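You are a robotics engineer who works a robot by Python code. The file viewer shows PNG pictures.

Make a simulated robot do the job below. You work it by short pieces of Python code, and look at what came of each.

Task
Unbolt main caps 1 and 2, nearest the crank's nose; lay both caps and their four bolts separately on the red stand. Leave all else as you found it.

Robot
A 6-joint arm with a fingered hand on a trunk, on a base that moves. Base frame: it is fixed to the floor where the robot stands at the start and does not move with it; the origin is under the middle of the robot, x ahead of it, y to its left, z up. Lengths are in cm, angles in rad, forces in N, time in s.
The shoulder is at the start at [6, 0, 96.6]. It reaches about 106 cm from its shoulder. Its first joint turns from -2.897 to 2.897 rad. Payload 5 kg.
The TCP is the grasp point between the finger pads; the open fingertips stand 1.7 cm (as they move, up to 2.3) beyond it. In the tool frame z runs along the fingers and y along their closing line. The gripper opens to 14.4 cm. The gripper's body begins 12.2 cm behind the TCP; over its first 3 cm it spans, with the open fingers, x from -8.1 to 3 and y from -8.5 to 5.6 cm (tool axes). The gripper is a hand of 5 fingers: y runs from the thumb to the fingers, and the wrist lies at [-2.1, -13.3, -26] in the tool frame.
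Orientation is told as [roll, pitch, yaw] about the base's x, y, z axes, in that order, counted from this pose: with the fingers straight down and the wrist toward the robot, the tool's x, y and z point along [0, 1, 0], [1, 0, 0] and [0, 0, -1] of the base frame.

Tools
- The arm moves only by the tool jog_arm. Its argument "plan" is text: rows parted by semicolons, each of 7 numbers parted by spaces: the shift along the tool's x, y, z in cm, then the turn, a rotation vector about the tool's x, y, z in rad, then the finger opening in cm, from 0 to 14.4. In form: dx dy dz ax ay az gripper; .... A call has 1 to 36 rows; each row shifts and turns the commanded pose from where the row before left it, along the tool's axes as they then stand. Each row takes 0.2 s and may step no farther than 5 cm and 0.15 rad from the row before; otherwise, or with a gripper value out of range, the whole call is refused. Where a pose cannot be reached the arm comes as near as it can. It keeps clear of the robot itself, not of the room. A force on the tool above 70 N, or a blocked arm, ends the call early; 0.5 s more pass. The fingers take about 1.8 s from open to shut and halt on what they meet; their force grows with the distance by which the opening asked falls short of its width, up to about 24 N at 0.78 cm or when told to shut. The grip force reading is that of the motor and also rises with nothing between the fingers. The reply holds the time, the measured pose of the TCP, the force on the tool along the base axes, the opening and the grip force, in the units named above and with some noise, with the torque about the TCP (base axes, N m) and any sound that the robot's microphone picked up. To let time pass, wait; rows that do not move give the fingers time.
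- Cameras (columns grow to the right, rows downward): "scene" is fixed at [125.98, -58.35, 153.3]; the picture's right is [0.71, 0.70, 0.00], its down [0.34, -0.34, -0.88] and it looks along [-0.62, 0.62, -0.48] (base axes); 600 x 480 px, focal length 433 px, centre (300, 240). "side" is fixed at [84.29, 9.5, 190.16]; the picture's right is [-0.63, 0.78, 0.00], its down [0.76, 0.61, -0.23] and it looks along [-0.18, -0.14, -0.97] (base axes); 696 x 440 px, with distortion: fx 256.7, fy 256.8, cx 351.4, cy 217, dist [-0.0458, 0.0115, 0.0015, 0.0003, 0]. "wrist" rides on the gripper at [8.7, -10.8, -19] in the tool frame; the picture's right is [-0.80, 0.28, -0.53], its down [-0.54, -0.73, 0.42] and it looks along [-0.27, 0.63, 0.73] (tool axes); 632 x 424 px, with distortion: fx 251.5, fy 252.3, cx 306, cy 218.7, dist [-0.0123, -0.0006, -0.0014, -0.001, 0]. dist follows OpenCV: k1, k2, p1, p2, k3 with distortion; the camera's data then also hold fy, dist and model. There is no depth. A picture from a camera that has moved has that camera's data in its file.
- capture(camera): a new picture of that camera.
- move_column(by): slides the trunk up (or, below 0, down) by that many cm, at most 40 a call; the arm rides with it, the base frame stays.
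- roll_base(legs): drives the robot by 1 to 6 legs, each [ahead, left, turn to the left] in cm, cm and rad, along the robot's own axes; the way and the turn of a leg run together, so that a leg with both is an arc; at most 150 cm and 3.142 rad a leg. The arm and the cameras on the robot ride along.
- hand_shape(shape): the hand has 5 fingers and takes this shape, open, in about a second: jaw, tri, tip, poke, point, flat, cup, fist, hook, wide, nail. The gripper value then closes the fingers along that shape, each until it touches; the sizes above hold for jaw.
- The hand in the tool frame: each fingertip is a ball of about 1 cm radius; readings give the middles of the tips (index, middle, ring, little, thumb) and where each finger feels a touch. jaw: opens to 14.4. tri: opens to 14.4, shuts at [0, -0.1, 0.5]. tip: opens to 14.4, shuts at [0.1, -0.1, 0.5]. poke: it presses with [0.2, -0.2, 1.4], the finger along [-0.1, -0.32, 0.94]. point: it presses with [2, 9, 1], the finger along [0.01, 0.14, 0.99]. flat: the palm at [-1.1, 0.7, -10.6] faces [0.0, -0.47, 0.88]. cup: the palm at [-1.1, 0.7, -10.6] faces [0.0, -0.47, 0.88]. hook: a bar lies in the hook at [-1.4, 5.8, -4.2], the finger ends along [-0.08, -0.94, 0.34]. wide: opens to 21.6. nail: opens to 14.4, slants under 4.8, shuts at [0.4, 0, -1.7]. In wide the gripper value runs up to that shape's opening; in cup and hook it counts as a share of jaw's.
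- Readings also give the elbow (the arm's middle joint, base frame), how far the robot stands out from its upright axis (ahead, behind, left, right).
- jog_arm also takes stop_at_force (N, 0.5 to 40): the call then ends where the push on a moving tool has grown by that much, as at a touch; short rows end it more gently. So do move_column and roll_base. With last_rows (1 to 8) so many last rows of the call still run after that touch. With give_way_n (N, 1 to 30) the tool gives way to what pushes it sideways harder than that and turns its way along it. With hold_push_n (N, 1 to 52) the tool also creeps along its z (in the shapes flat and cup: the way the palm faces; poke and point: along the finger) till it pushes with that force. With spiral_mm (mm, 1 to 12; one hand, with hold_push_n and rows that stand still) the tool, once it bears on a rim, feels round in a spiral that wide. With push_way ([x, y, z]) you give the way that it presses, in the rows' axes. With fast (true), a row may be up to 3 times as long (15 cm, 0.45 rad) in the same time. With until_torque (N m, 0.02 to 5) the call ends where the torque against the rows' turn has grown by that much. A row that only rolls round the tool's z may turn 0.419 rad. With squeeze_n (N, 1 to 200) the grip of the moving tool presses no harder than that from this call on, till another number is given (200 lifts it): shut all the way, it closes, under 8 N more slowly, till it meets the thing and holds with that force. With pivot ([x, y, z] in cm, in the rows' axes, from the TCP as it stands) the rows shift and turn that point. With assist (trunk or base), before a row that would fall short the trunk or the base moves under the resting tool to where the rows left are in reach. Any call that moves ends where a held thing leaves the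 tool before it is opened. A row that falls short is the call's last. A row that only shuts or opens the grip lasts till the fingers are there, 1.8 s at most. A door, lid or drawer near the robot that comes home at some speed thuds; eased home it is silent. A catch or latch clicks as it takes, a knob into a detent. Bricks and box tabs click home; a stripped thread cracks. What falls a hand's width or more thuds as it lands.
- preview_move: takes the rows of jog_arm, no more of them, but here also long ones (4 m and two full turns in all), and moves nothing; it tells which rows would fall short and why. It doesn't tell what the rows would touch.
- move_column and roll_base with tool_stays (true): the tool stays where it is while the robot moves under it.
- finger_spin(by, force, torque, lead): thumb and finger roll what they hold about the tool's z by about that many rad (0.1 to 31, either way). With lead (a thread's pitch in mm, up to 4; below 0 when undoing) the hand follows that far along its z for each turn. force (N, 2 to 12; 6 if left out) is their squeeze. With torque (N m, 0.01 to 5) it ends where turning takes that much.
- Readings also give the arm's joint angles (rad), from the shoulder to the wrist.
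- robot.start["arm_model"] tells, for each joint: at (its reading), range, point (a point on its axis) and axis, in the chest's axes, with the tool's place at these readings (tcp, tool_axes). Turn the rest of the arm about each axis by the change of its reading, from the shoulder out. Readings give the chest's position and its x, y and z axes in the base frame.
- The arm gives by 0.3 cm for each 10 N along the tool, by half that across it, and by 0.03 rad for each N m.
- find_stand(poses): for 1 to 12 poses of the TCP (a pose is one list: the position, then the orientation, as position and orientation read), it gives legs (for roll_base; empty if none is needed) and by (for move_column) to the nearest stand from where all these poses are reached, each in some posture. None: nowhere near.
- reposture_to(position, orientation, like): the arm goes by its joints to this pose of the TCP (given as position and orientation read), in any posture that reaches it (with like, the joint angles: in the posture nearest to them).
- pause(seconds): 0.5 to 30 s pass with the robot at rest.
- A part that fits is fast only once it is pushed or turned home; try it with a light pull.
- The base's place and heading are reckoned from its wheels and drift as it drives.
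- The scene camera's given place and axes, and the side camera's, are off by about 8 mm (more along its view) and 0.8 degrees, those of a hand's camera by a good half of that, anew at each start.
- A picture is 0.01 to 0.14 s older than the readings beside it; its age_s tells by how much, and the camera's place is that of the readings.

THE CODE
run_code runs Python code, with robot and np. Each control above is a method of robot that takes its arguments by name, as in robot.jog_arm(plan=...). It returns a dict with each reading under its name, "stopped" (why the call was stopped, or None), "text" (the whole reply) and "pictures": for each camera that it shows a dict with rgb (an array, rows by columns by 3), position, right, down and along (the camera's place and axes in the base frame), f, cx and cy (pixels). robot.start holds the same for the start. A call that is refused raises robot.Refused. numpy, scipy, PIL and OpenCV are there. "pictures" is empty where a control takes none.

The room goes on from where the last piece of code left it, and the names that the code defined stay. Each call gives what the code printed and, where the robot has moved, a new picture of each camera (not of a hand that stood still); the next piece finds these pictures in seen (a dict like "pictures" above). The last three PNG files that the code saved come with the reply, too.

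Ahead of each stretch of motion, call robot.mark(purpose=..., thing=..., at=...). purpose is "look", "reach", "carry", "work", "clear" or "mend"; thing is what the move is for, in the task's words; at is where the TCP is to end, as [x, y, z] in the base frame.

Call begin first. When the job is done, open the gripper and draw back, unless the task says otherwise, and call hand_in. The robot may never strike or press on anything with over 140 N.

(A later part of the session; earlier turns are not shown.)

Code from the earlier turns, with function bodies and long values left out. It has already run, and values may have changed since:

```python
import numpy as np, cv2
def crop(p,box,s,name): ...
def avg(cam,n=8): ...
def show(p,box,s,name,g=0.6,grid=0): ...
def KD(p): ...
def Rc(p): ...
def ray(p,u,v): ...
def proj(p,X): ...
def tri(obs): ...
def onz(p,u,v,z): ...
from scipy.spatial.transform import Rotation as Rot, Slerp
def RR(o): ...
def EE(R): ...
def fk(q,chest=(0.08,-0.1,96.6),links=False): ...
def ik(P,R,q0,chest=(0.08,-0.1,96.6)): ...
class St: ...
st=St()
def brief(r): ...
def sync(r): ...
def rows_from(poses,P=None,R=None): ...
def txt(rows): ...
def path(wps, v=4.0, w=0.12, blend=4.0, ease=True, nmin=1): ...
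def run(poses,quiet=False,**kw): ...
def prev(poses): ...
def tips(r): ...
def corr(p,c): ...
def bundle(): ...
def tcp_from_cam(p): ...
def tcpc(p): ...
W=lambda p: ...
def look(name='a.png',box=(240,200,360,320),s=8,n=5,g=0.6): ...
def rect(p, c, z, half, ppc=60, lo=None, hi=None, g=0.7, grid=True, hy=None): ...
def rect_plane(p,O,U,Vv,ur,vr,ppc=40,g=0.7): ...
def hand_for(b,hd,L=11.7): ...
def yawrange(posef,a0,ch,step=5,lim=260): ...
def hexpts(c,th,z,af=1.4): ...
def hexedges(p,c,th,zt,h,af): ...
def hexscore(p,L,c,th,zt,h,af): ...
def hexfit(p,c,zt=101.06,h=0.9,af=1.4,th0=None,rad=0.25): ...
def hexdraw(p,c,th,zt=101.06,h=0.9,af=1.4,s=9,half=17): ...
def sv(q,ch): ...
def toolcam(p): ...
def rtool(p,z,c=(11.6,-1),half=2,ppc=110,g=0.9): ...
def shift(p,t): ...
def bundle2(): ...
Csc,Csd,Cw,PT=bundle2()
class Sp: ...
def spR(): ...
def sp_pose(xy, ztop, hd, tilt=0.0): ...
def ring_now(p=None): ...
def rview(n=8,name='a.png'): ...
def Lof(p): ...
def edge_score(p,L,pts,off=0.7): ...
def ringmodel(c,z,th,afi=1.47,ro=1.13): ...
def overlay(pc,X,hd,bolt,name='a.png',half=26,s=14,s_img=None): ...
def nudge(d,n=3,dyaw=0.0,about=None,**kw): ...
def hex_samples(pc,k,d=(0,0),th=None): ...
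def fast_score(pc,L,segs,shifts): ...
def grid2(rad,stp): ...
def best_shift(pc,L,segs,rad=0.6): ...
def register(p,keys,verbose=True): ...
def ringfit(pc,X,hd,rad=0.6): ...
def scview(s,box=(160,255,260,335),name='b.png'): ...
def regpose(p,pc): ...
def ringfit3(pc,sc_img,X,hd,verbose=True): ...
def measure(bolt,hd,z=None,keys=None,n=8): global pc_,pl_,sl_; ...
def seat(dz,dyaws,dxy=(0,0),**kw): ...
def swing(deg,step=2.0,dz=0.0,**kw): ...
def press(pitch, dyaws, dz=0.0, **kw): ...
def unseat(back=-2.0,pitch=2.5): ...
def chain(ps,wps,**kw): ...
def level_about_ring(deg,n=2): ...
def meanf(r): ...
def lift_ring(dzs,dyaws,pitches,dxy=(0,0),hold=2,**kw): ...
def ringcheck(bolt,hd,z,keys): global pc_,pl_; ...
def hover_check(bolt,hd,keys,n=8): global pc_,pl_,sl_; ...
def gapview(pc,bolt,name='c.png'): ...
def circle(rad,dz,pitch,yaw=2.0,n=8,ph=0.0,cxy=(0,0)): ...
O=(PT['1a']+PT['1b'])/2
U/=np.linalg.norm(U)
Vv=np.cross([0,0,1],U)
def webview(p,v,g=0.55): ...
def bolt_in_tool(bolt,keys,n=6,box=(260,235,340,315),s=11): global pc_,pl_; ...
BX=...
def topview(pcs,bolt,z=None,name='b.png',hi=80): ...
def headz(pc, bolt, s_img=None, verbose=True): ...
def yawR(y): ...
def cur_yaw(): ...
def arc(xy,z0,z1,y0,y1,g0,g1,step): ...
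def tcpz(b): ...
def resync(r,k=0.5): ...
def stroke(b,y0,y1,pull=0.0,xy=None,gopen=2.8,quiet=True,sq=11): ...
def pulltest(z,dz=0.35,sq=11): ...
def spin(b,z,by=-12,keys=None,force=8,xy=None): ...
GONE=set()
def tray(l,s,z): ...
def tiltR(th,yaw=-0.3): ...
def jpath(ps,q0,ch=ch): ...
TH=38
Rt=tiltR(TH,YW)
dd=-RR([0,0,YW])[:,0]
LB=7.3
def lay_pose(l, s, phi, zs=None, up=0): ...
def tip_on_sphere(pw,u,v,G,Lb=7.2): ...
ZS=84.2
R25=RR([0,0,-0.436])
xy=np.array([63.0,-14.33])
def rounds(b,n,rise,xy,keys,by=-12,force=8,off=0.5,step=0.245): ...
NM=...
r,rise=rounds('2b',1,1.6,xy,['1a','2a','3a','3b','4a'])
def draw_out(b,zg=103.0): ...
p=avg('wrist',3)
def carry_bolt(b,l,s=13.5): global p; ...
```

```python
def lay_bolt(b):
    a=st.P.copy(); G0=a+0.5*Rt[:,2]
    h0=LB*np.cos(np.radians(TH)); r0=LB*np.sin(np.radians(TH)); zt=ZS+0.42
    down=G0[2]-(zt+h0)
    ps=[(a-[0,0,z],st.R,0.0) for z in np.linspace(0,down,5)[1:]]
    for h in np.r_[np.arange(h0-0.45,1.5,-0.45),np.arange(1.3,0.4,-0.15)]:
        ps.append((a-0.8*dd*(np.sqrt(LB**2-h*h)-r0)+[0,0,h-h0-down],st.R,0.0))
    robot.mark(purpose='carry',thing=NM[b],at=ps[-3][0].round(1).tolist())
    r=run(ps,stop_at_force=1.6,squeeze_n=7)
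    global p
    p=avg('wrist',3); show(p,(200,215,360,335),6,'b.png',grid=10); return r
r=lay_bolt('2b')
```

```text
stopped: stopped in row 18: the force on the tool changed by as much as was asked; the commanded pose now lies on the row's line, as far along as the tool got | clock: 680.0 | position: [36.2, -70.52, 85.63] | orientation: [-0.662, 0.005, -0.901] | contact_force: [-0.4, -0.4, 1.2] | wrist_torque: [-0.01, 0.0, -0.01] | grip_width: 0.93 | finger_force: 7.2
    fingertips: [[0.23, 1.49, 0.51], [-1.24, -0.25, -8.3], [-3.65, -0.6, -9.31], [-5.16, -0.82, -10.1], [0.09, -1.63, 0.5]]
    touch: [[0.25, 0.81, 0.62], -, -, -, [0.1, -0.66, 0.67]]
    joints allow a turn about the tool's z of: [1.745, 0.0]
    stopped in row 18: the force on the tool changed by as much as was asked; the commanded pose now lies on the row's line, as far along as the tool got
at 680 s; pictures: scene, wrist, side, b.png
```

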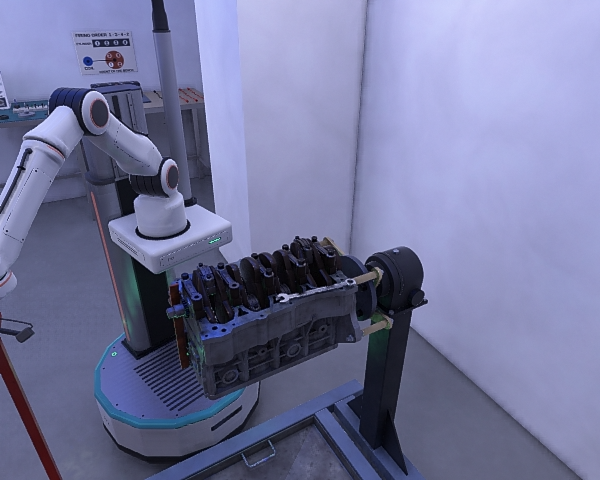

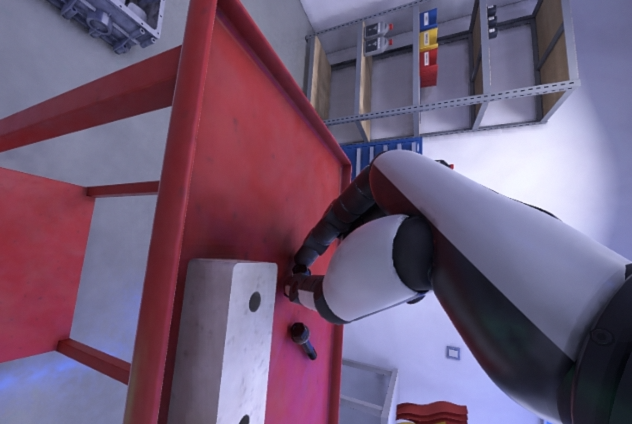

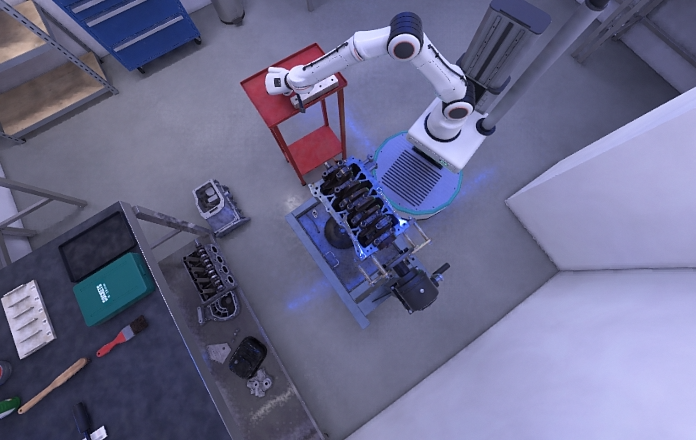

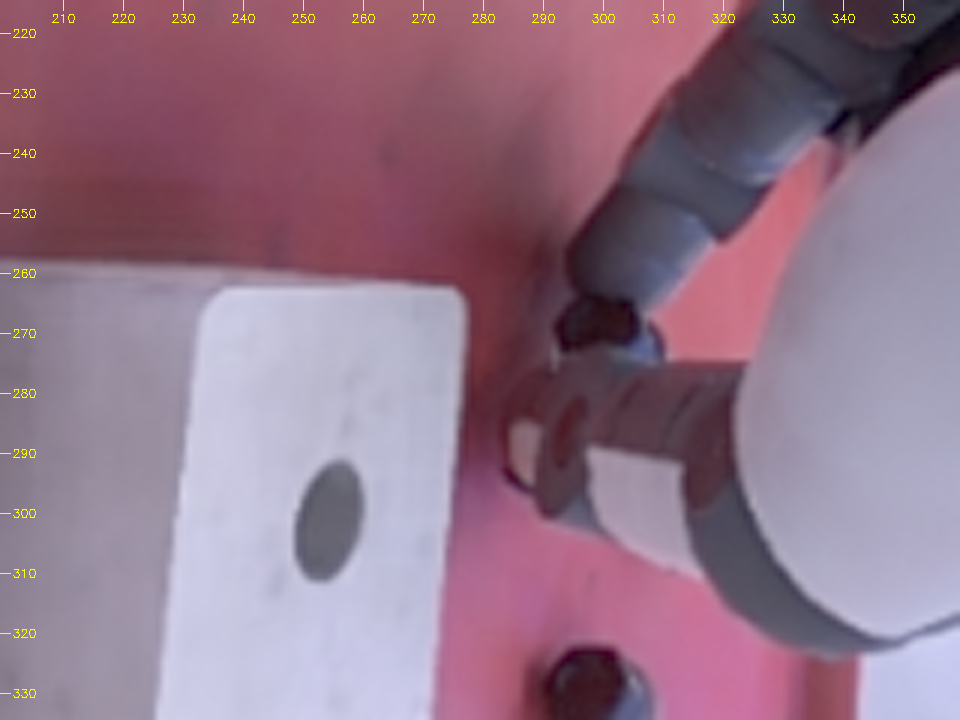

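```python
def release_and_go(b,T,Rg,g,thing,at,g0=1.0):
    a=st.P.copy()
    robot.mark(purpose='clear',thing=NM[b],at=(a+[0,0,3]).round(1).tolist())
    st.g=g0
    run([(a+[0,0,0.05],st.R,1.6),(a+[0,0,0.1],st.R,2.2),(a+[0,0,0.2],st.R,2.8),(a+[0,0,0.6],st.R,3.0),(a+[0.1,0.1,1.6],st.R,3.0),(a+[0.3,0.3,3.2],st.R,3.0)],quiet=True)
    pb=avg('wrist',1); show(pb,(200,215,360,335),6,'b.png',grid=10)
    robot.mark(purpose='reach',thing=thing,at=np.round(at,1).tolist())
    Rm_=Slerp([0,1],Rot.from_matrix([st.R,Rg]))([0.1,0.75]).as_matrix()
    f=(-36-a[1])/(T[1]-a[1]); mid=a+f*(T-a); mid[2]=max(108.5,T[2]+4)
    ps=path([(a+[2,5,9],Rm_[0],3.0),(mid,Rm_[1],g),(T+[0,0,4],Rg,g),(T,Rg,g)],v=3.6,w=0.1,blend=5)
    r=run(ps+[ps[-1]]); resync(r,0.7); return r
R1a=RR([0,0,-0.40])
r=release_and_go('2b',np.r_[BX['1a']+[0.05,-0.05],104.0],R1a,2.6,NM['1a'],np.r_[BX['1a'],101.5])
Pq,Rq=bolt_in_tool('1a',['1a','2a','3a','3b','4a'],n=10,box=(240,230,330,320),s=10)
```

```text
stopped: None | clock: 688.1 | position: [53.93, -20.14, 104.19] | orientation: [0.002, -0.003, -0.398] | contact_force: [0.5, 0.3, 0.3] | wrist_torque: [-0.02, 0.03, -0.01] | grip_width: 2.65 | finger_force: 0.1
    fingertips: [[0.15, 2.36, 0.59], [-1.35, -0.5, -6.66], [-3.48, -1.03, -7.86], [-5.17, -1.11, -8.74], [0.02, -2.49, 0.44]]
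    joints allow a turn about the tool's z of: [2.793, -1.92]
cam shift [0.08 0.15] {'1a': [-0.07, -0.07], '2a': [-0.03, 0.01], '3a': [0.05, 0.0], '3b': [-0.02, 0.03], '4a': [-0.02, 0.0]}
tcp [ 53.93 -19.96 104.01] cmd [ 53.96 -20.16 104.13] bolt in tool [-0.1   0.19  3.05]
at 688 s; pictures: scene, wrist, side, b.png, a.png
```

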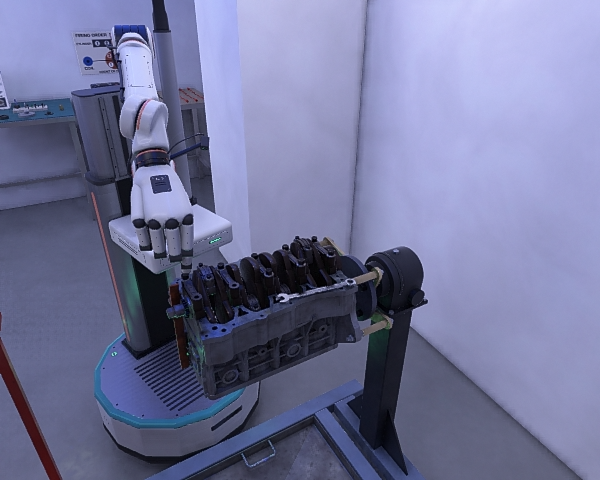

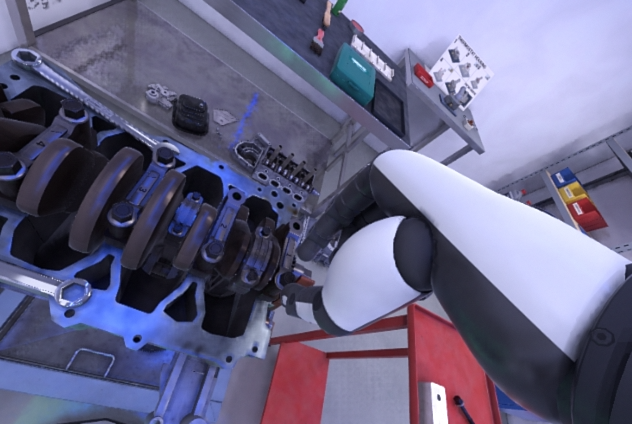

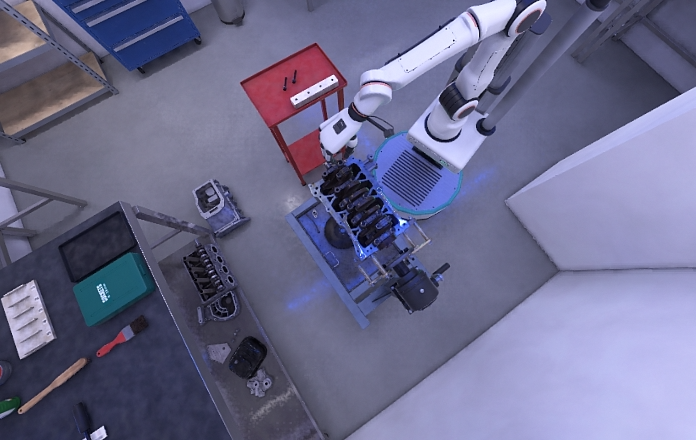

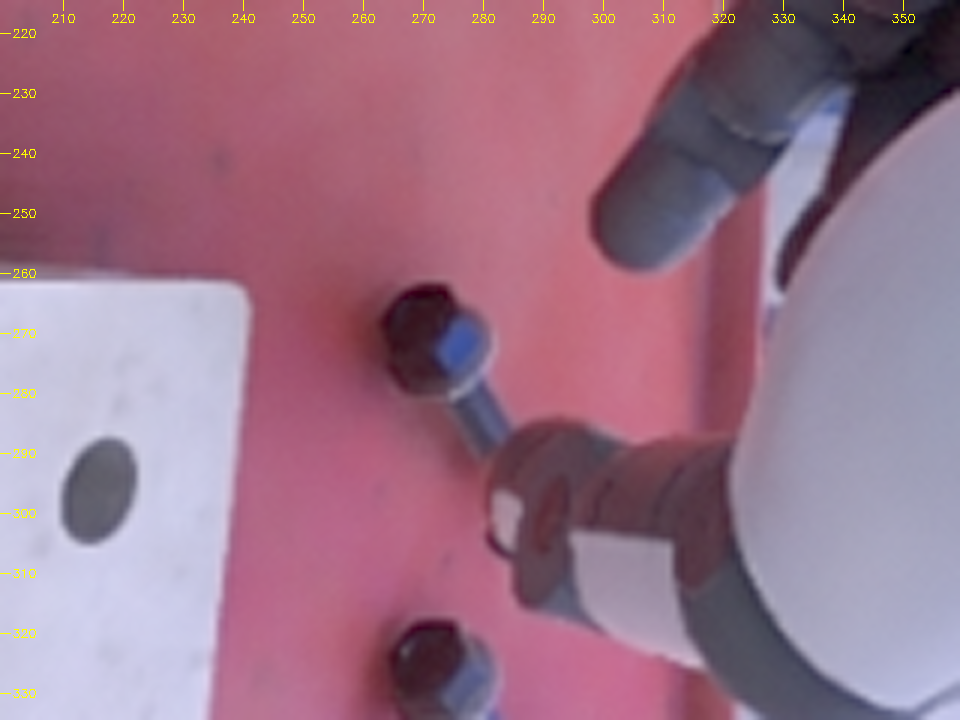

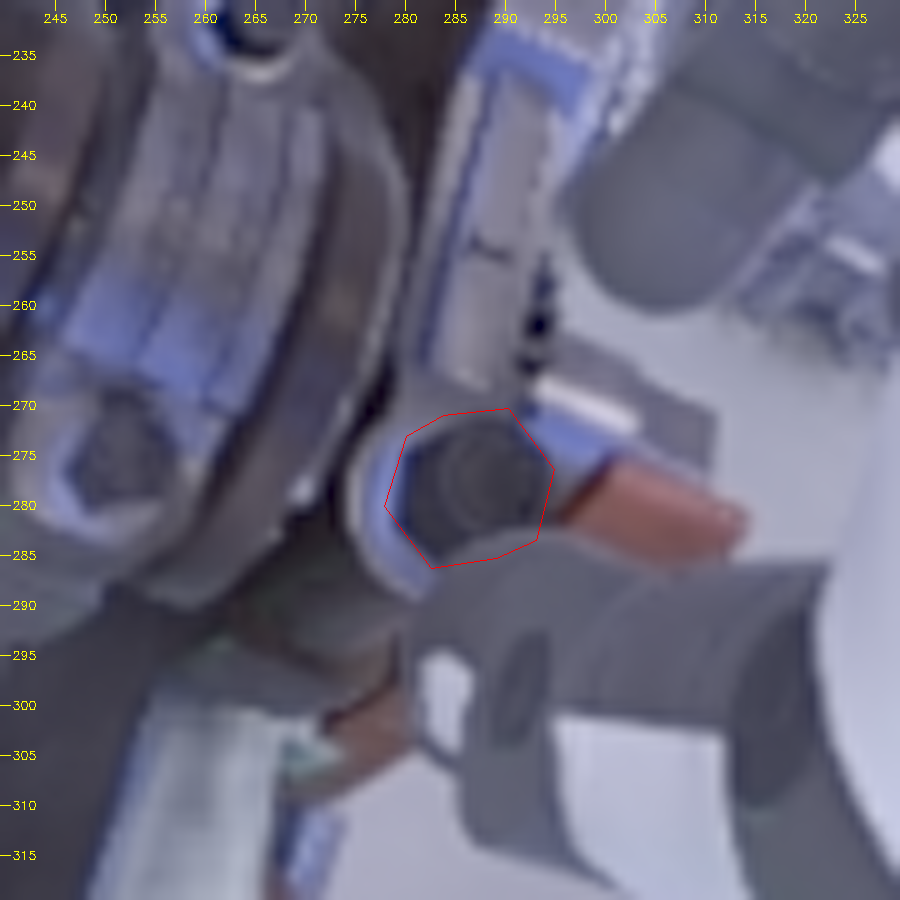

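```python
print(O,U,Vv)
O3=np.r_[O[:2],0]; U3=np.r_[U[:2],0]; V3=np.r_[Vv[:2],0]
def onv(pc,u,v,vv,O3=O3):
    o,d=ray(pc,u,v); t=(vv-(o-O3)@V3)/(d@V3); X=o+t*d; return np.array([(X-O3)@U3,X[2]])
for uv in [(277.5,241),(280,250),(279.8,258),(278.3,265),(275,271),(271,278),(266.5,284),(262,289),(258,290)]:
    print(uv,onv(pc_,*uv,1.33),onv(pc_,*uv,1.6))
print('1a u,v',(np.r_[BX['1a'],0]-O3)@U3,(np.r_[BX['1a'],0]-O3)@V3,'PT',PT['1a'])
a=show(pl_,(170,190,330,330),6,'a.png',grid=10)
```

```text
[ 57.51 -21.02   0.  ] [ 0.97 -0.25  0.  ] [ 0.25  0.97 -0.  ]
(277.5, 241) [ 1.29 98.45] [ 0.86 99.19]
(280, 250) [-0.53 99.99] [ -0.91 100.68]
(279.8, 258) [ -1.72 100.53] [ -2.06 101.2 ]
(278.3, 265) [ -2.57 100.6 ] [ -2.89 101.27]
(275, 271) [ -3.12 100.11] [ -3.42 100.8 ]
(271, 278) [-3.75 99.5 ] [ -4.04 100.2 ]
(266.5, 284) [-4.22 98.65] [-4.49 99.38]
(262, 289) [-4.57 97.69] [-4.83 98.45]
(258, 290) [-4.42 96.49] [-4.68 97.28]
1a u,v -3.606402924560384 -0.044664775815530924 PT [ 54.07 -20.11 100.96]
at 688 s; pictures: a.png
```

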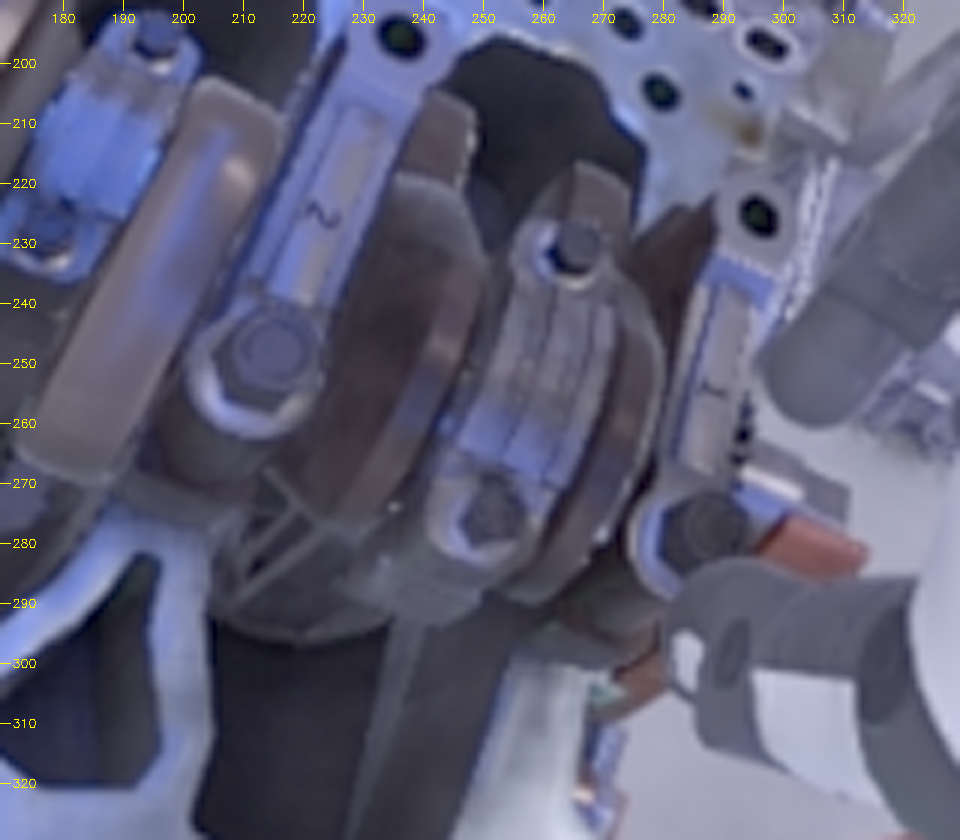

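```python
xy=np.array([54.05,-20.25])
robot.mark(purpose='reach',thing=NM['1a'],at=[54.05,-20.25,101.5])
Rs=Slerp([0,1],Rot.from_matrix([st.R,R25]))([0.3,0.7,1,1,1,1]).as_matrix()
r=run([(np.r_[xy,z],R_,g) for (z,g),R_ in zip([(103.6,2.5),(103.0,2.3),(102.4,2.1),(102.0,2.0),(101.7,2.0),(101.5,2.0)],Rs)],stop_at_force=3)
if not r['stopped']:
    r,rise=rounds('1a',1,0.0,xy,['2a','3a','3b','4a']); print(r['text'])
```

```text
stopped: None | clock: 689.8 | position: [54.05, -20.26, 101.42] | orientation: [0.0, -0.007, -0.434] | contact_force: [-0.1, 0.1, 0.4] | wrist_torque: [-0.02, -0.05, 0.02] | grip_width: 1.83 | finger_force: 0.1
    fingertips: [[0.04, 2.05, 0.58], [-1.23, -0.53, -6.73], [-3.48, -1.03, -7.86], [-5.21, -1.27, -8.79], [-0.06, -2.23, 0.46]]
    touch: [[0.41, 2.26, 1.78], -, -, -, -]
    joints allow a turn about the tool's z of: [0.0, 0.0]
spin: t 716.2 None pos [54.06, -20.22, 101.4] [-0.002, -0.007, -0.432] w 1.32 F [ 0.06 -0.49  0.46] ['fingertips: [[0.8, 1.7, 0.65], [-1.24, -0.39, -7.26], [-3.56, -0.82, -8.31], [-5.17, -1.08, -9.17], [-0.67, -1.84, 0.34]]', 'fingers rolled: -10.228', 'strokes: 12']
cam shift [0.06 0.13] {'2a': [0.01, -0.01], '3a': [0.06, -0.01], '3b': [-0.04, 0.03], '4a': [-0.21, -0.21]}
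tcp [ 54.02 -20.11 101.29] cmd [ 54.05 -20.25 101.5 ] bolt in tool [0.02 0.05 0.32]
hex 36 rise 0.32 score 32.1
   -> predicted 0.24 measured 0.2
clock: 716.2
position: [54.06, -20.22, 101.4]
orientation: [-0.002, -0.007, -0.432]
contact_force: [0.9, 0.6, 0.2]
mean force: [0.06, -0.49, 0.46]
wrist_torque: [-0.01, 0.03, -0.01]
grip_width: 1.32
finger_force: 0.1
shape: tip
fingertips: [[0.8, 1.7, 0.65], [-1.24, -0.39, -7.26], [-3.56, -0.82, -8.31], [-5.17, -1.08, -9.17], [-0.67, -1.84, 0.34]]
joint angles: [0.443, -0.131, 0.0, 2.112, -0.141, 0.588, -0.166]
elbow: [5.14, 0.43, 140.25]
trunk travel left (down, up): [-45.4, 13.6]
robot x, y, heading: [-0.04, -0.34, -0.002]
stands out: [60.0, 31.9, 31.9, 31.9]
chest position: [0.03, 0.01, 104.47]
chest axes: [[1.0, 0.0004, -0.0005], [-0.0004, 1.0, 0.0], [0.0005, 0.0, 1.0]]
fingers rolled: -10.228
strokes: 12
at 716 s; pictures: scene, wrist, side, a.png
```

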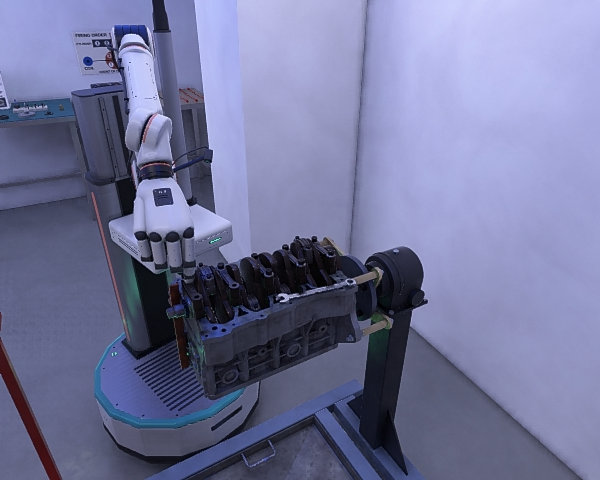

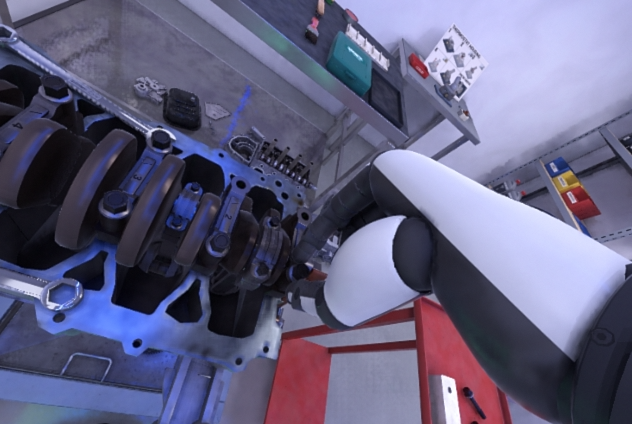

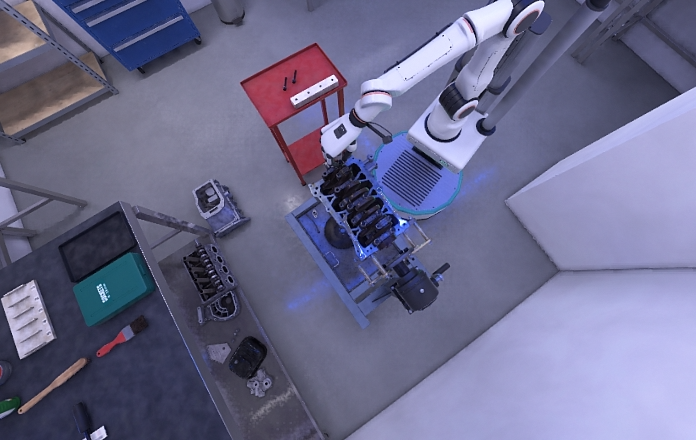

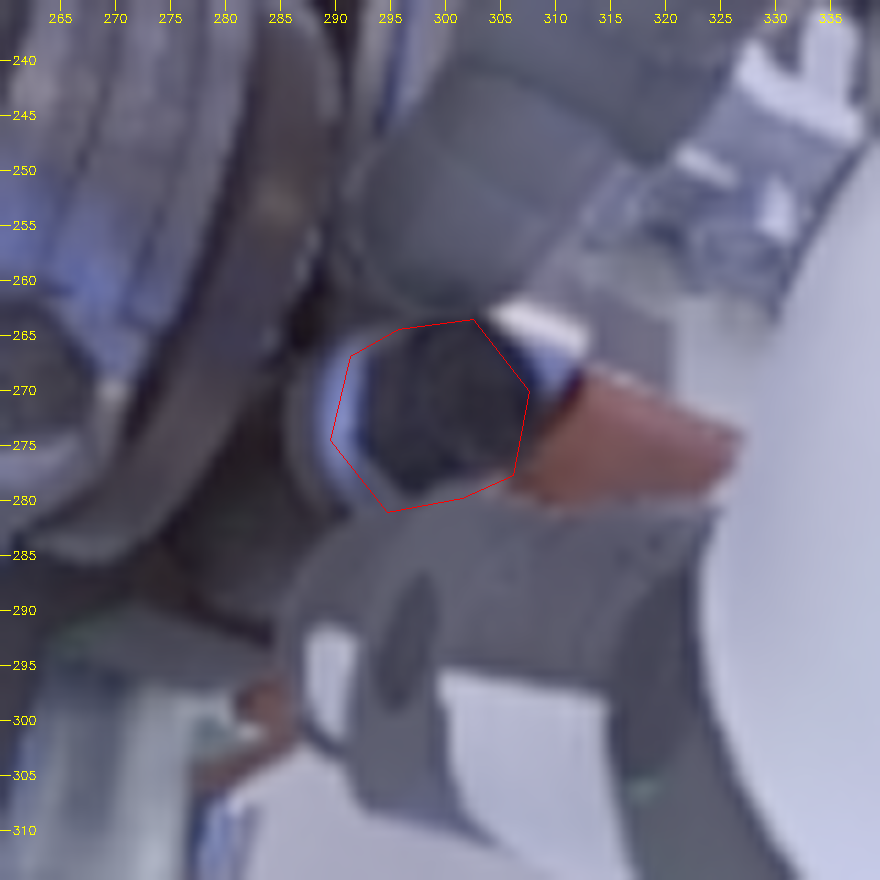

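```python
r,rise=rounds('1a',6,0.25,xy,['2a','3a','3b'],off=0.58); print(rise)
```

```text
spin: t 743.4 None pos [53.98, -20.22, 101.65] [-0.001, -0.002, -0.434] w 1.2 F [-0.26  0.2  -0.14] ['fingertips: [[0.8, 1.73, 0.62], [-1.24, -0.56, -7.19], [-3.5, -0.74, -8.32], [-5.17, -0.89, -9.21], [-0.72, -1.8, 0.39]]', 'fingers rolled: -10.001', 'strokes: 12']
cam shift [-0.09  0.05] {'2a': [-0.04, -0.02], '3a': [0.05, 0.01], '3b': [-0.01, 0.01]}
tcp [ 53.92 -20.12 101.59] cmd [ 54.05 -20.25 101.79] bolt in tool [0.07 0.14 0.63]
hex 56 rise 0.61 score 37.6
   -> predicted 0.49 measured 0.49
spin: t 770.6 None pos [53.94, -20.3, 101.77] [-0.001, -0.002, -0.434] w 1.34 F [ 1.45 -0.51  0.  ] ['fingertips: [[0.65, 1.71, 0.56], [-1.32, -0.54, -7.17], [-3.45, -0.9, -8.33], [-5.11, -0.94, -9.25], [-0.79, -1.71, 0.41]]', 'fingers rolled: -9.861', 'strokes: 12']
cam shift [0.01 0.11] {'2a': [-0.02, -0.02], '3a': [0.05, 0.0], '3b': [-0.01, 0.02]}
tcp [ 53.95 -20.13 101.83] cmd [ 54.05 -20.25 102.03] bolt in tool [0.06 0.1  0.87]
hex 0 rise 0.93 score 38.0
   -> predicted 0.72 measured 0.81
spin: t 798.0 None pos [53.87, -20.24, 102.26] [-0.001, -0.002, -0.434] w 1.21 F [ 2.11 -0.48  0.23] ['fingertips: [[0.74, 1.68, 0.59], [-1.14, -0.44, -7.05], [-3.53, -0.94, -8.3], [-5.17, -0.91, -9.21], [-0.81, -1.92, 0.43]]', 'fingers rolled: -10.105', 'strokes: 12']
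cam shift [-0.09  0.11] {'2a': [-0.04, -0.03], '3a': [0.07, 0.01], '3b': [0.01, 0.02]}
tcp [ 53.88 -20.1  102.22] cmd [ 54.05 -20.25 102.29] bolt in tool [0.07 0.18 1.26]
hex 8 rise 1.27 score 35.4
   -> predicted 0.98 measured 1.15
spin: t 825.1 None pos [54.04, -20.2, 102.56] [0.0, -0.002, -0.434] w 1.18 F [ 0.41 -0.42  0.01] ['fingertips: [[0.74, 1.7, 0.69], [-1.3, -0.4, -7.16], [-3.43, -0.9, -8.33], [-5.14, -1.05, -9.27], [-0.59, -1.8, 0.47]]', 'fingers rolled: -9.879', 'strokes: 12']
cam shift [0.06 0.07] {'2a': [-0.06, -0.02], '3a': [0.05, 0.01], '3b': [0.01, 0.03]}
tcp [ 53.95 -20.13 102.49] cmd [ 54.05 -20.25 102.57] bolt in tool [0.07 0.1  1.53]
hex 56 rise 1.59 score 35.8
   -> predicted 1.26 measured 1.47
spin: t 852.2 None pos [53.91, -20.29, 102.69] [-0.001, -0.002, -0.433] w 1.23 F [ 0.85 -0.55  0.35] ['fingertips: [[0.73, 1.74, 0.5], [-1.28, -0.52, -7.24], [-3.52, -0.89, -8.33], [-5.21, -0.93, -9.14], [-0.74, -1.8, 0.46]]', 'fingers rolled: -9.739', 'strokes: 12']
cam shift [0.02 0.01] {'2a': [-0.03, 0.0], '3a': [0.04, -0.02], '3b': [-0.05, 0.03]}
tcp [ 53.97 -20.14 102.61] cmd [ 54.05 -20.25 102.87] bolt in tool [0.07 0.08 1.64]
hex 12 rise 1.77 score 33.4
   -> predicted 1.56 measured 1.65
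spin: t 864.0 it turns too hard, or the strokes slip, at about 0.10 N m pos [53.91, -20.29, 103.08] [0.0, 0.0, -0.436] w 1.22 F [ 1.52 -1.01  0.5 ] ['fingertips: [[0.74, 1.88, 0.71], [-1.29, -0.53, -7.23], [-3.44, -0.89, -8.44], [-5.12, -0.88, -9.19], [-0.51, -1.86, 0.38]]', 'fingers rolled: -2.897', 'strokes: 4']
cam shift [-0.07  0.06] {'2a': [-0.04, -0.01], '3a': [0.04, 0.01], '3b': [-0.01, 0.03]}
tcp [ 53.87 -20.17 102.98] cmd [ 54.05 -20.25 103.12] bolt in tool [0.14 0.16 2.02]
hex 12 rise 1.82 score 34.3
   -> predicted 1.65 measured 1.7
1.7036757211538474
at 864 s; pictures: scene, wrist, side, a.png
```

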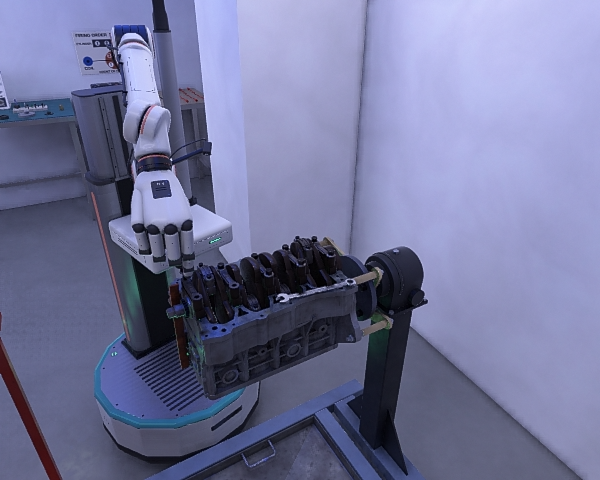

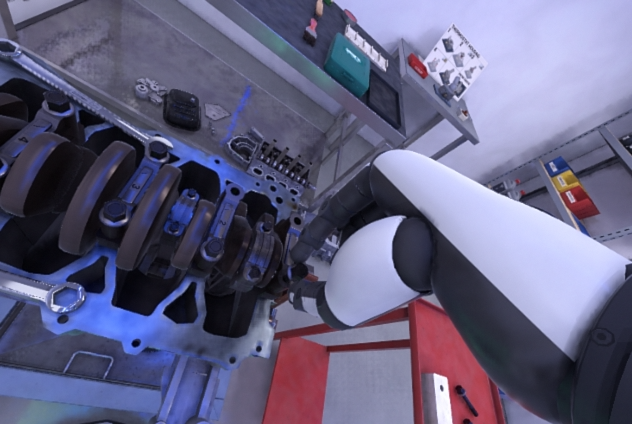

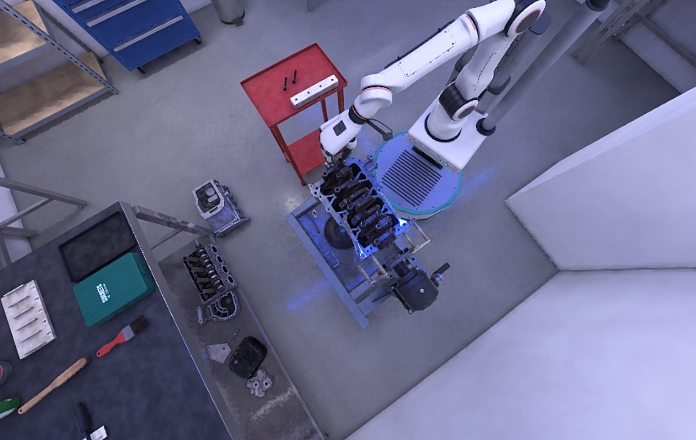

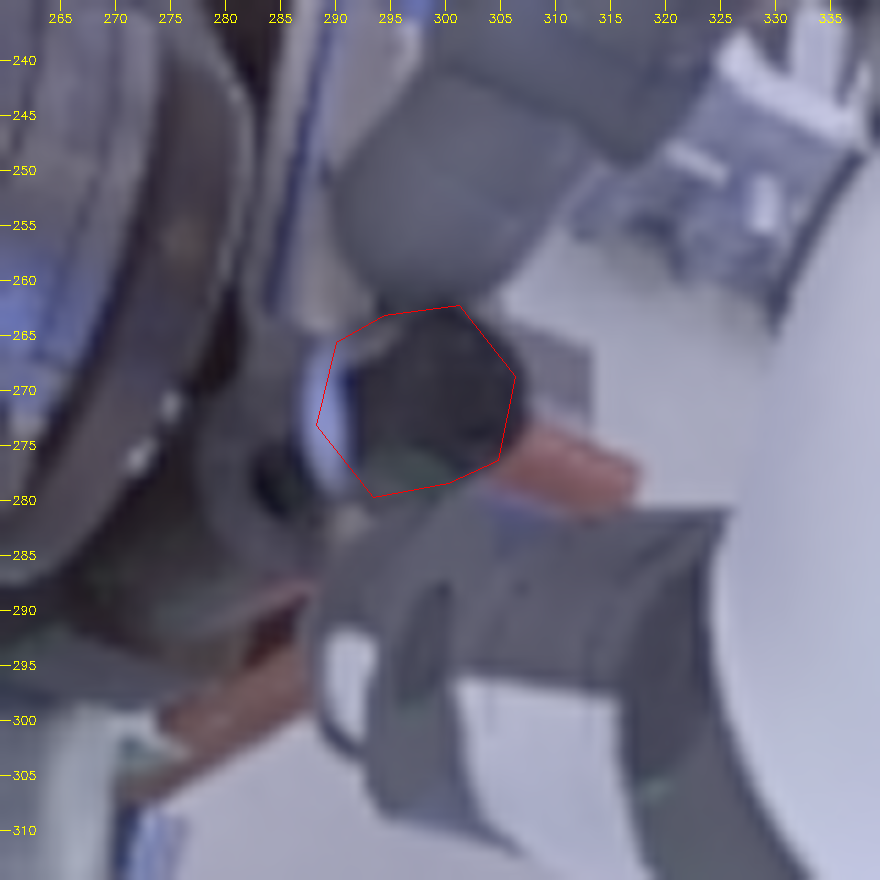

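```python
st.P=st.P.copy(); xy=np.array([54.2,-20.23])
def draw_out(b,xy,zg=103.0):
    robot.mark(purpose='carry',thing=NM[b],at=[round(float(xy[0]),1),round(float(xy[1]),1),110.5])
    a=np.r_[xy,zg]
    r=run([(a,st.R,max(st.g,1.6)),(a,st.R,0.0),(a+[0,0,0.22],st.R,0.0)]+[(a+[0,0,0.45],st.R,0.0)]*4,squeeze_n=11,quiet=True)
    print('pull',meanf(r),r['grip_width'],r['position'],r['stopped'],r.get('touch'))
    if meanf(r)[2]<-2.5 or r['stopped']: print('still held'); return False
    a=st.P.copy()
    r=run([(a+[0,0,z],st.R,0.0) for z in np.arange(0.5,5.6,0.5)],stop_at_force=5)
    return not r['stopped']
ok=draw_out('1a',xy,103.05)
p=avg('wrist',3); show(p,(230,215,370,335),7,'b.png',grid=10)
```

```text
pull [-0.13  0.13 -0.42] 0.9 [54.03, -20.22, 103.45] None [[0.01, 0.58, 0.7], None, None, None, [-0.02, -0.85, 0.43]]
stopped: None | clock: 869.0 | position: [54.15, -20.25, 108.91] | orientation: [-0.002, -0.002, -0.435] | contact_force: [0.2, 0.5, -1.9] | wrist_torque: [0.01, -0.03, -0.02] | grip_width: 0.9 | finger_force: 11.1
    fingertips: [[0.05, 1.23, 0.57], [-1.15, -0.27, -8.26], [-3.62, -0.75, -9.33], [-5.27, -0.68, -10.03], [-0.03, -1.69, 0.43]]
    touch: [[0.03, 0.59, 0.6], -, -, -, [-0.04, -0.83, 0.44]]
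    joints allow a turn about the tool's z of: [2.443, -1.92]
at 869 s; pictures: scene, wrist, side, b.png
```

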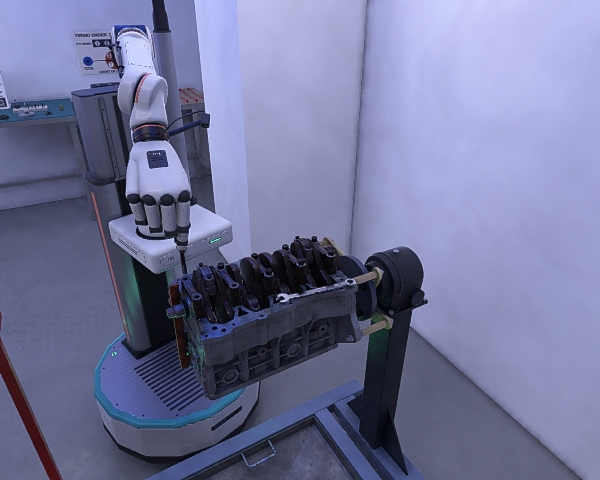

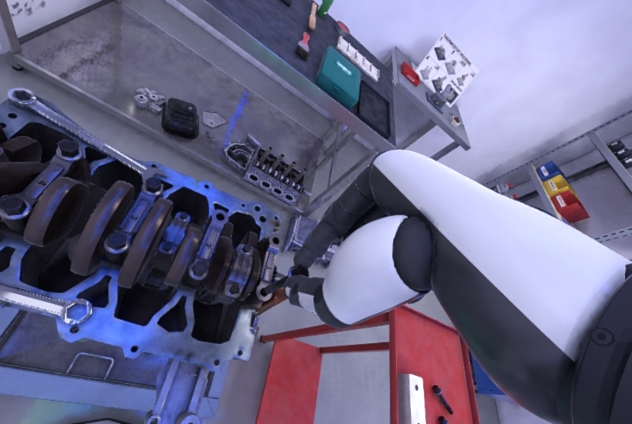

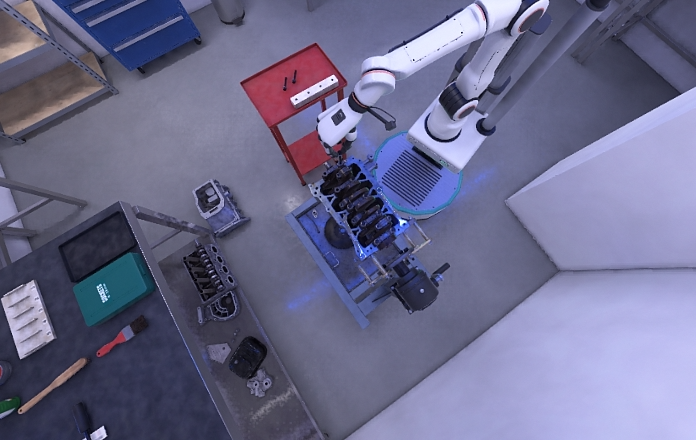

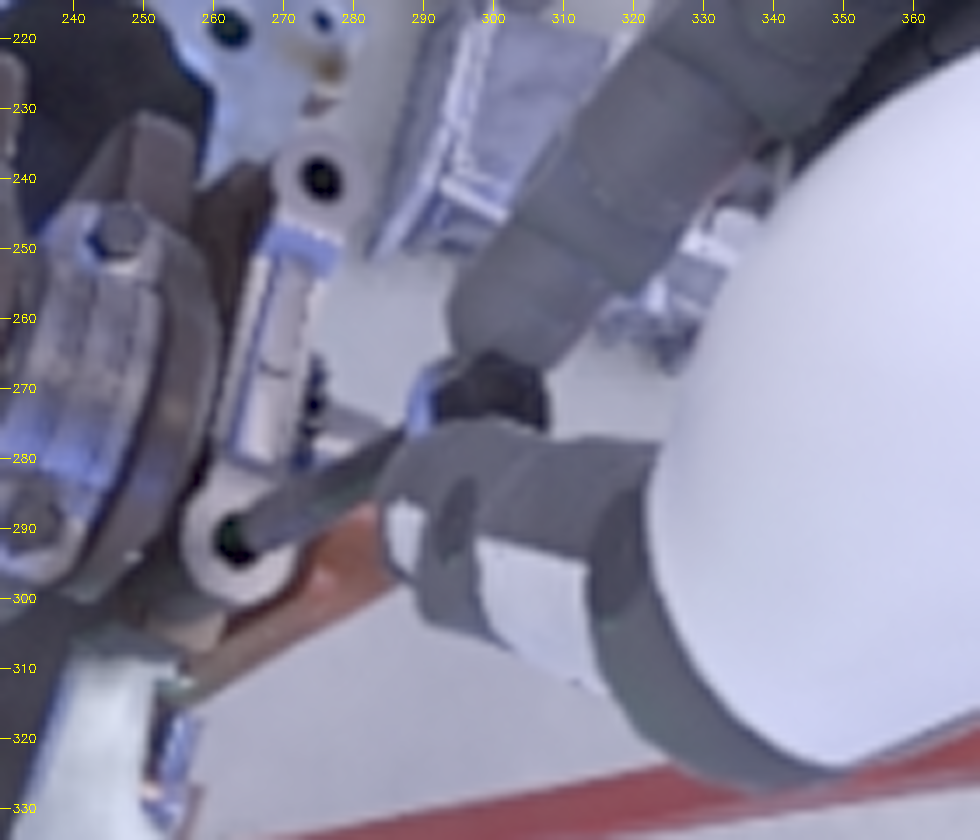

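```python
GONE.add('1a')
def bolt_aligned(p):
    a=np.asarray(p['rgb'],float); t=a[283:288,268:273].mean((0,1)); bg=a[262:268,262:268].mean((0,1)); print('end',t,'tray',bg); return t[0]<0.65*bg[0]
r=carry_bolt('1a',10)
if not r['stopped'] and r['grip_width']>0.7 and bolt_aligned(p):
    show(p,(200,215,360,335),6,'a.png',grid=10); r=lay_bolt('1a')
```

```text
stopped: None | clock: 874.1 | position: [40.08, -73.78, 92.67] | orientation: [-0.66, -0.001, -0.901] | contact_force: [-0.6, -0.8, -0.6] | wrist_torque: [-0.03, 0.0, -0.01] | grip_width: 0.81 | finger_force: 10.7
    fingertips: [[0.05, 1.23, 0.57], [-1.15, -0.27, -8.26], [-3.55, -0.59, -9.3], [-5.27, -0.68, -10.03], [0.17, -1.6, 0.42]]
    touch: [[0.09, 0.61, 0.58], -, -, -, [-0.02, -0.77, 0.55]]
    joints allow a turn about the tool's z of: [1.396, -0.873]
end [34.2  22.77 33.46] tray [171.41  76.46  98.64]
stopped: stopped in row 19: the force on the tool changed by as much as was asked; the commanded pose now lies on the row's line, as far along as the tool got | clock: 878.6 | position: [41.81, -72.42, 85.77] | orientation: [-0.663, -0.002, -0.9] | contact_force: [0.4, 0.4, 0.9] | wrist_torque: [-0.07, 0.01, -0.02] | grip_width: 0.77 | finger_force: 7.3
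    fingertips: [[0.05, 1.23, 0.57], [-1.21, -0.4, -8.27], [-3.55, -0.59, -9.3], [-5.27, -0.68, -10.03], [0.01, -1.66, 0.38]]
    touch: [[0.11, 0.66, 0.8], -, -, -, [0.04, -0.82, 0.58]]
    joints allow a turn about the tool's z of: [1.396, -0.175]
    stopped in row 19: the force on the tool changed by as much as was asked; the commanded pose now lies on the row's line, as far along as the tool got
at 879 s; pictures: scene, wrist, side, a.png, b.png
```

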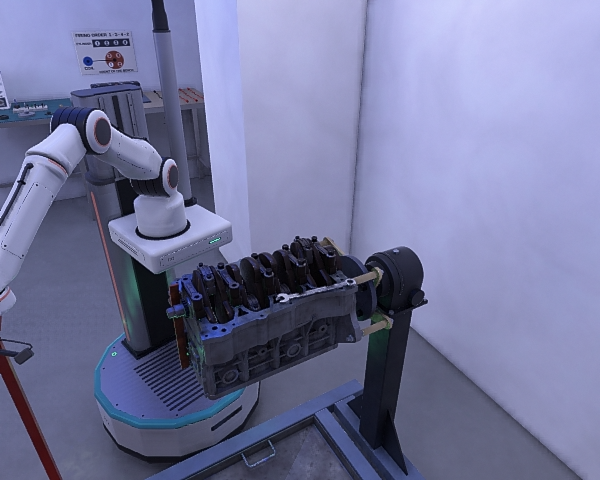

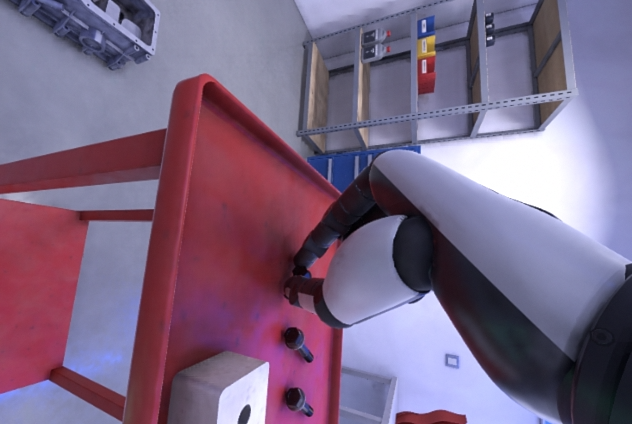

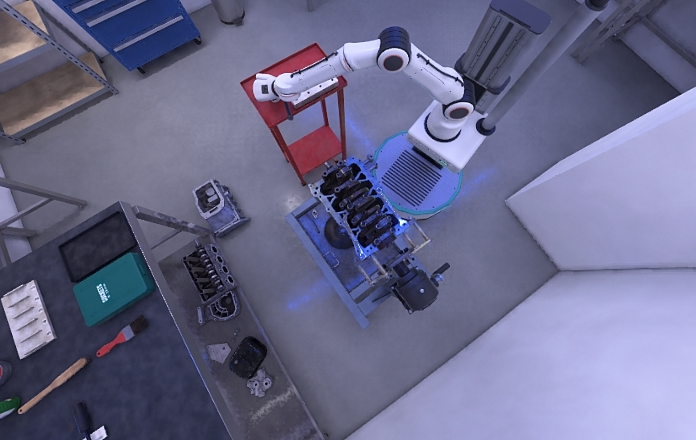

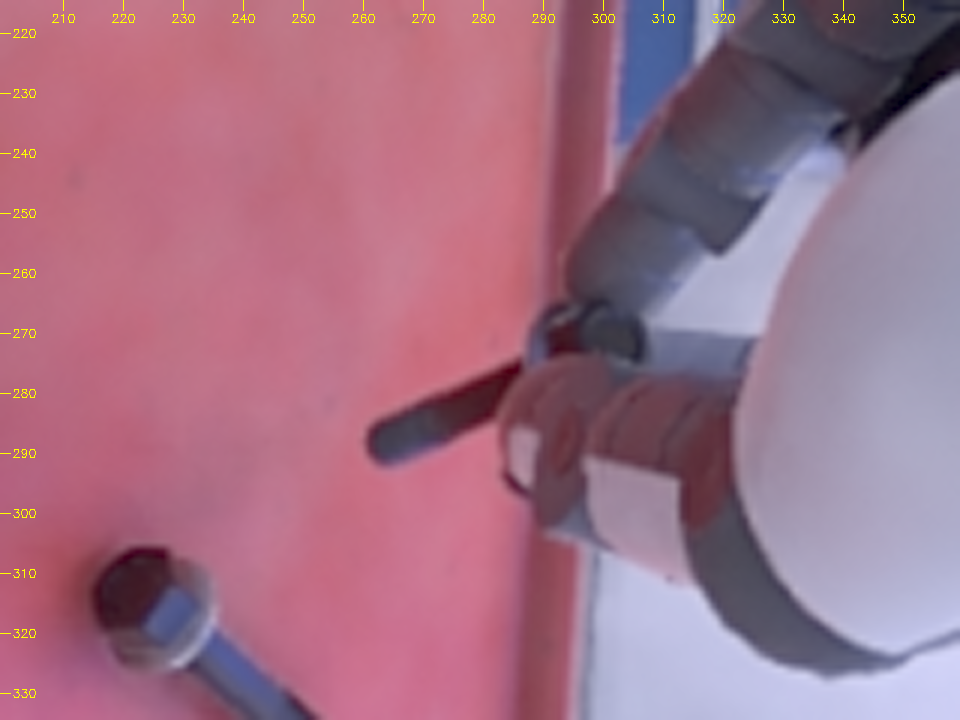

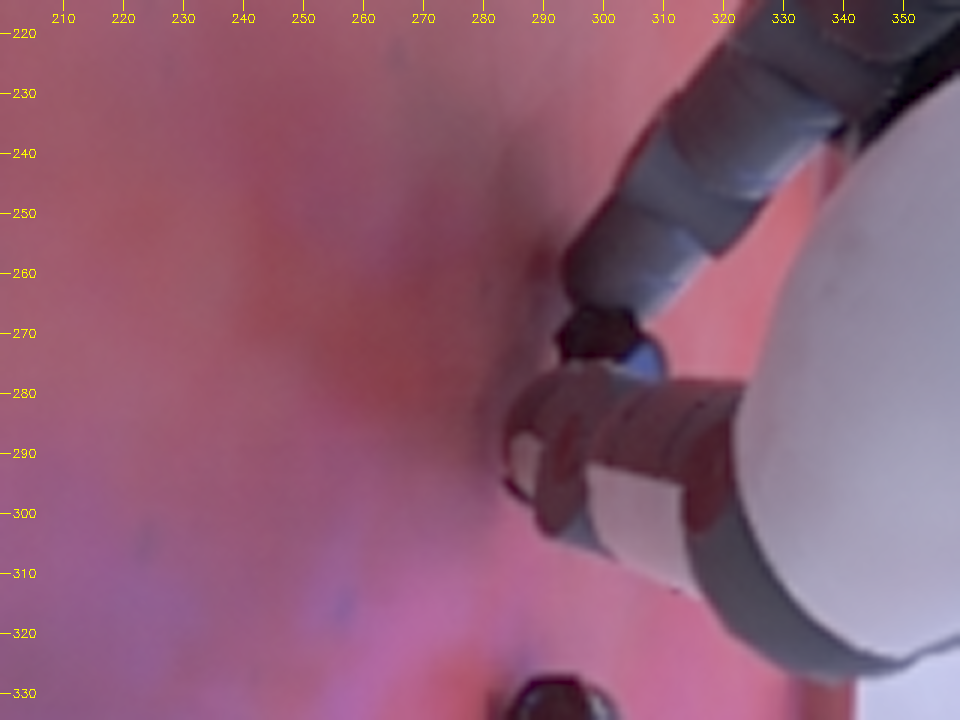

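```python
pl_1a,pc_1a=pl_,pc_
R2a=RR([0,0,-0.30])
r=release_and_go('1a',np.r_[BX['2a']+[0.1,-0.1],104.3],R2a,2.6,NM['2a'],np.r_[BX['2a'],101.5],g0=0.9)
Pq,Rq=bolt_in_tool('2a',['2a','3a','3b','4a','4b'],n=10,box=(240,225,330,315),s=10)
a=show(pl_1a,(170,190,280,300),8,'b.png',grid=10)
```

```text
stopped: None | clock: 886.8 | position: [56.03, -12.47, 104.37] | orientation: [-0.002, -0.003, -0.298] | contact_force: [0.0, -0.3, 0.5] | wrist_torque: [-0.03, -0.02, 0.01] | grip_width: 2.8 | finger_force: 0.0
    fingertips: [[0.01, 2.26, 0.62], [-1.24, -0.48, -6.68], [-3.44, -0.98, -7.9], [-5.2, -1.02, -8.74], [0.02, -2.46, 0.42]]
    joints allow a turn about the tool's z of: [2.793, -2.094]
cam shift [0.03 0.13] {'2a': [-0.06, -0.11], '3a': [0.04, -0.03], '3b': [0.01, 0.01], '4a': [0.0, 0.04], '4b': [-0.06, 0.06]}
tcp [ 56.05 -12.32 104.35] cmd [ 56.07 -12.48 104.34] bolt in tool [-0.06  0.05  3.39]
at 887 s; pictures: scene, wrist, side, a.png, b.png
```

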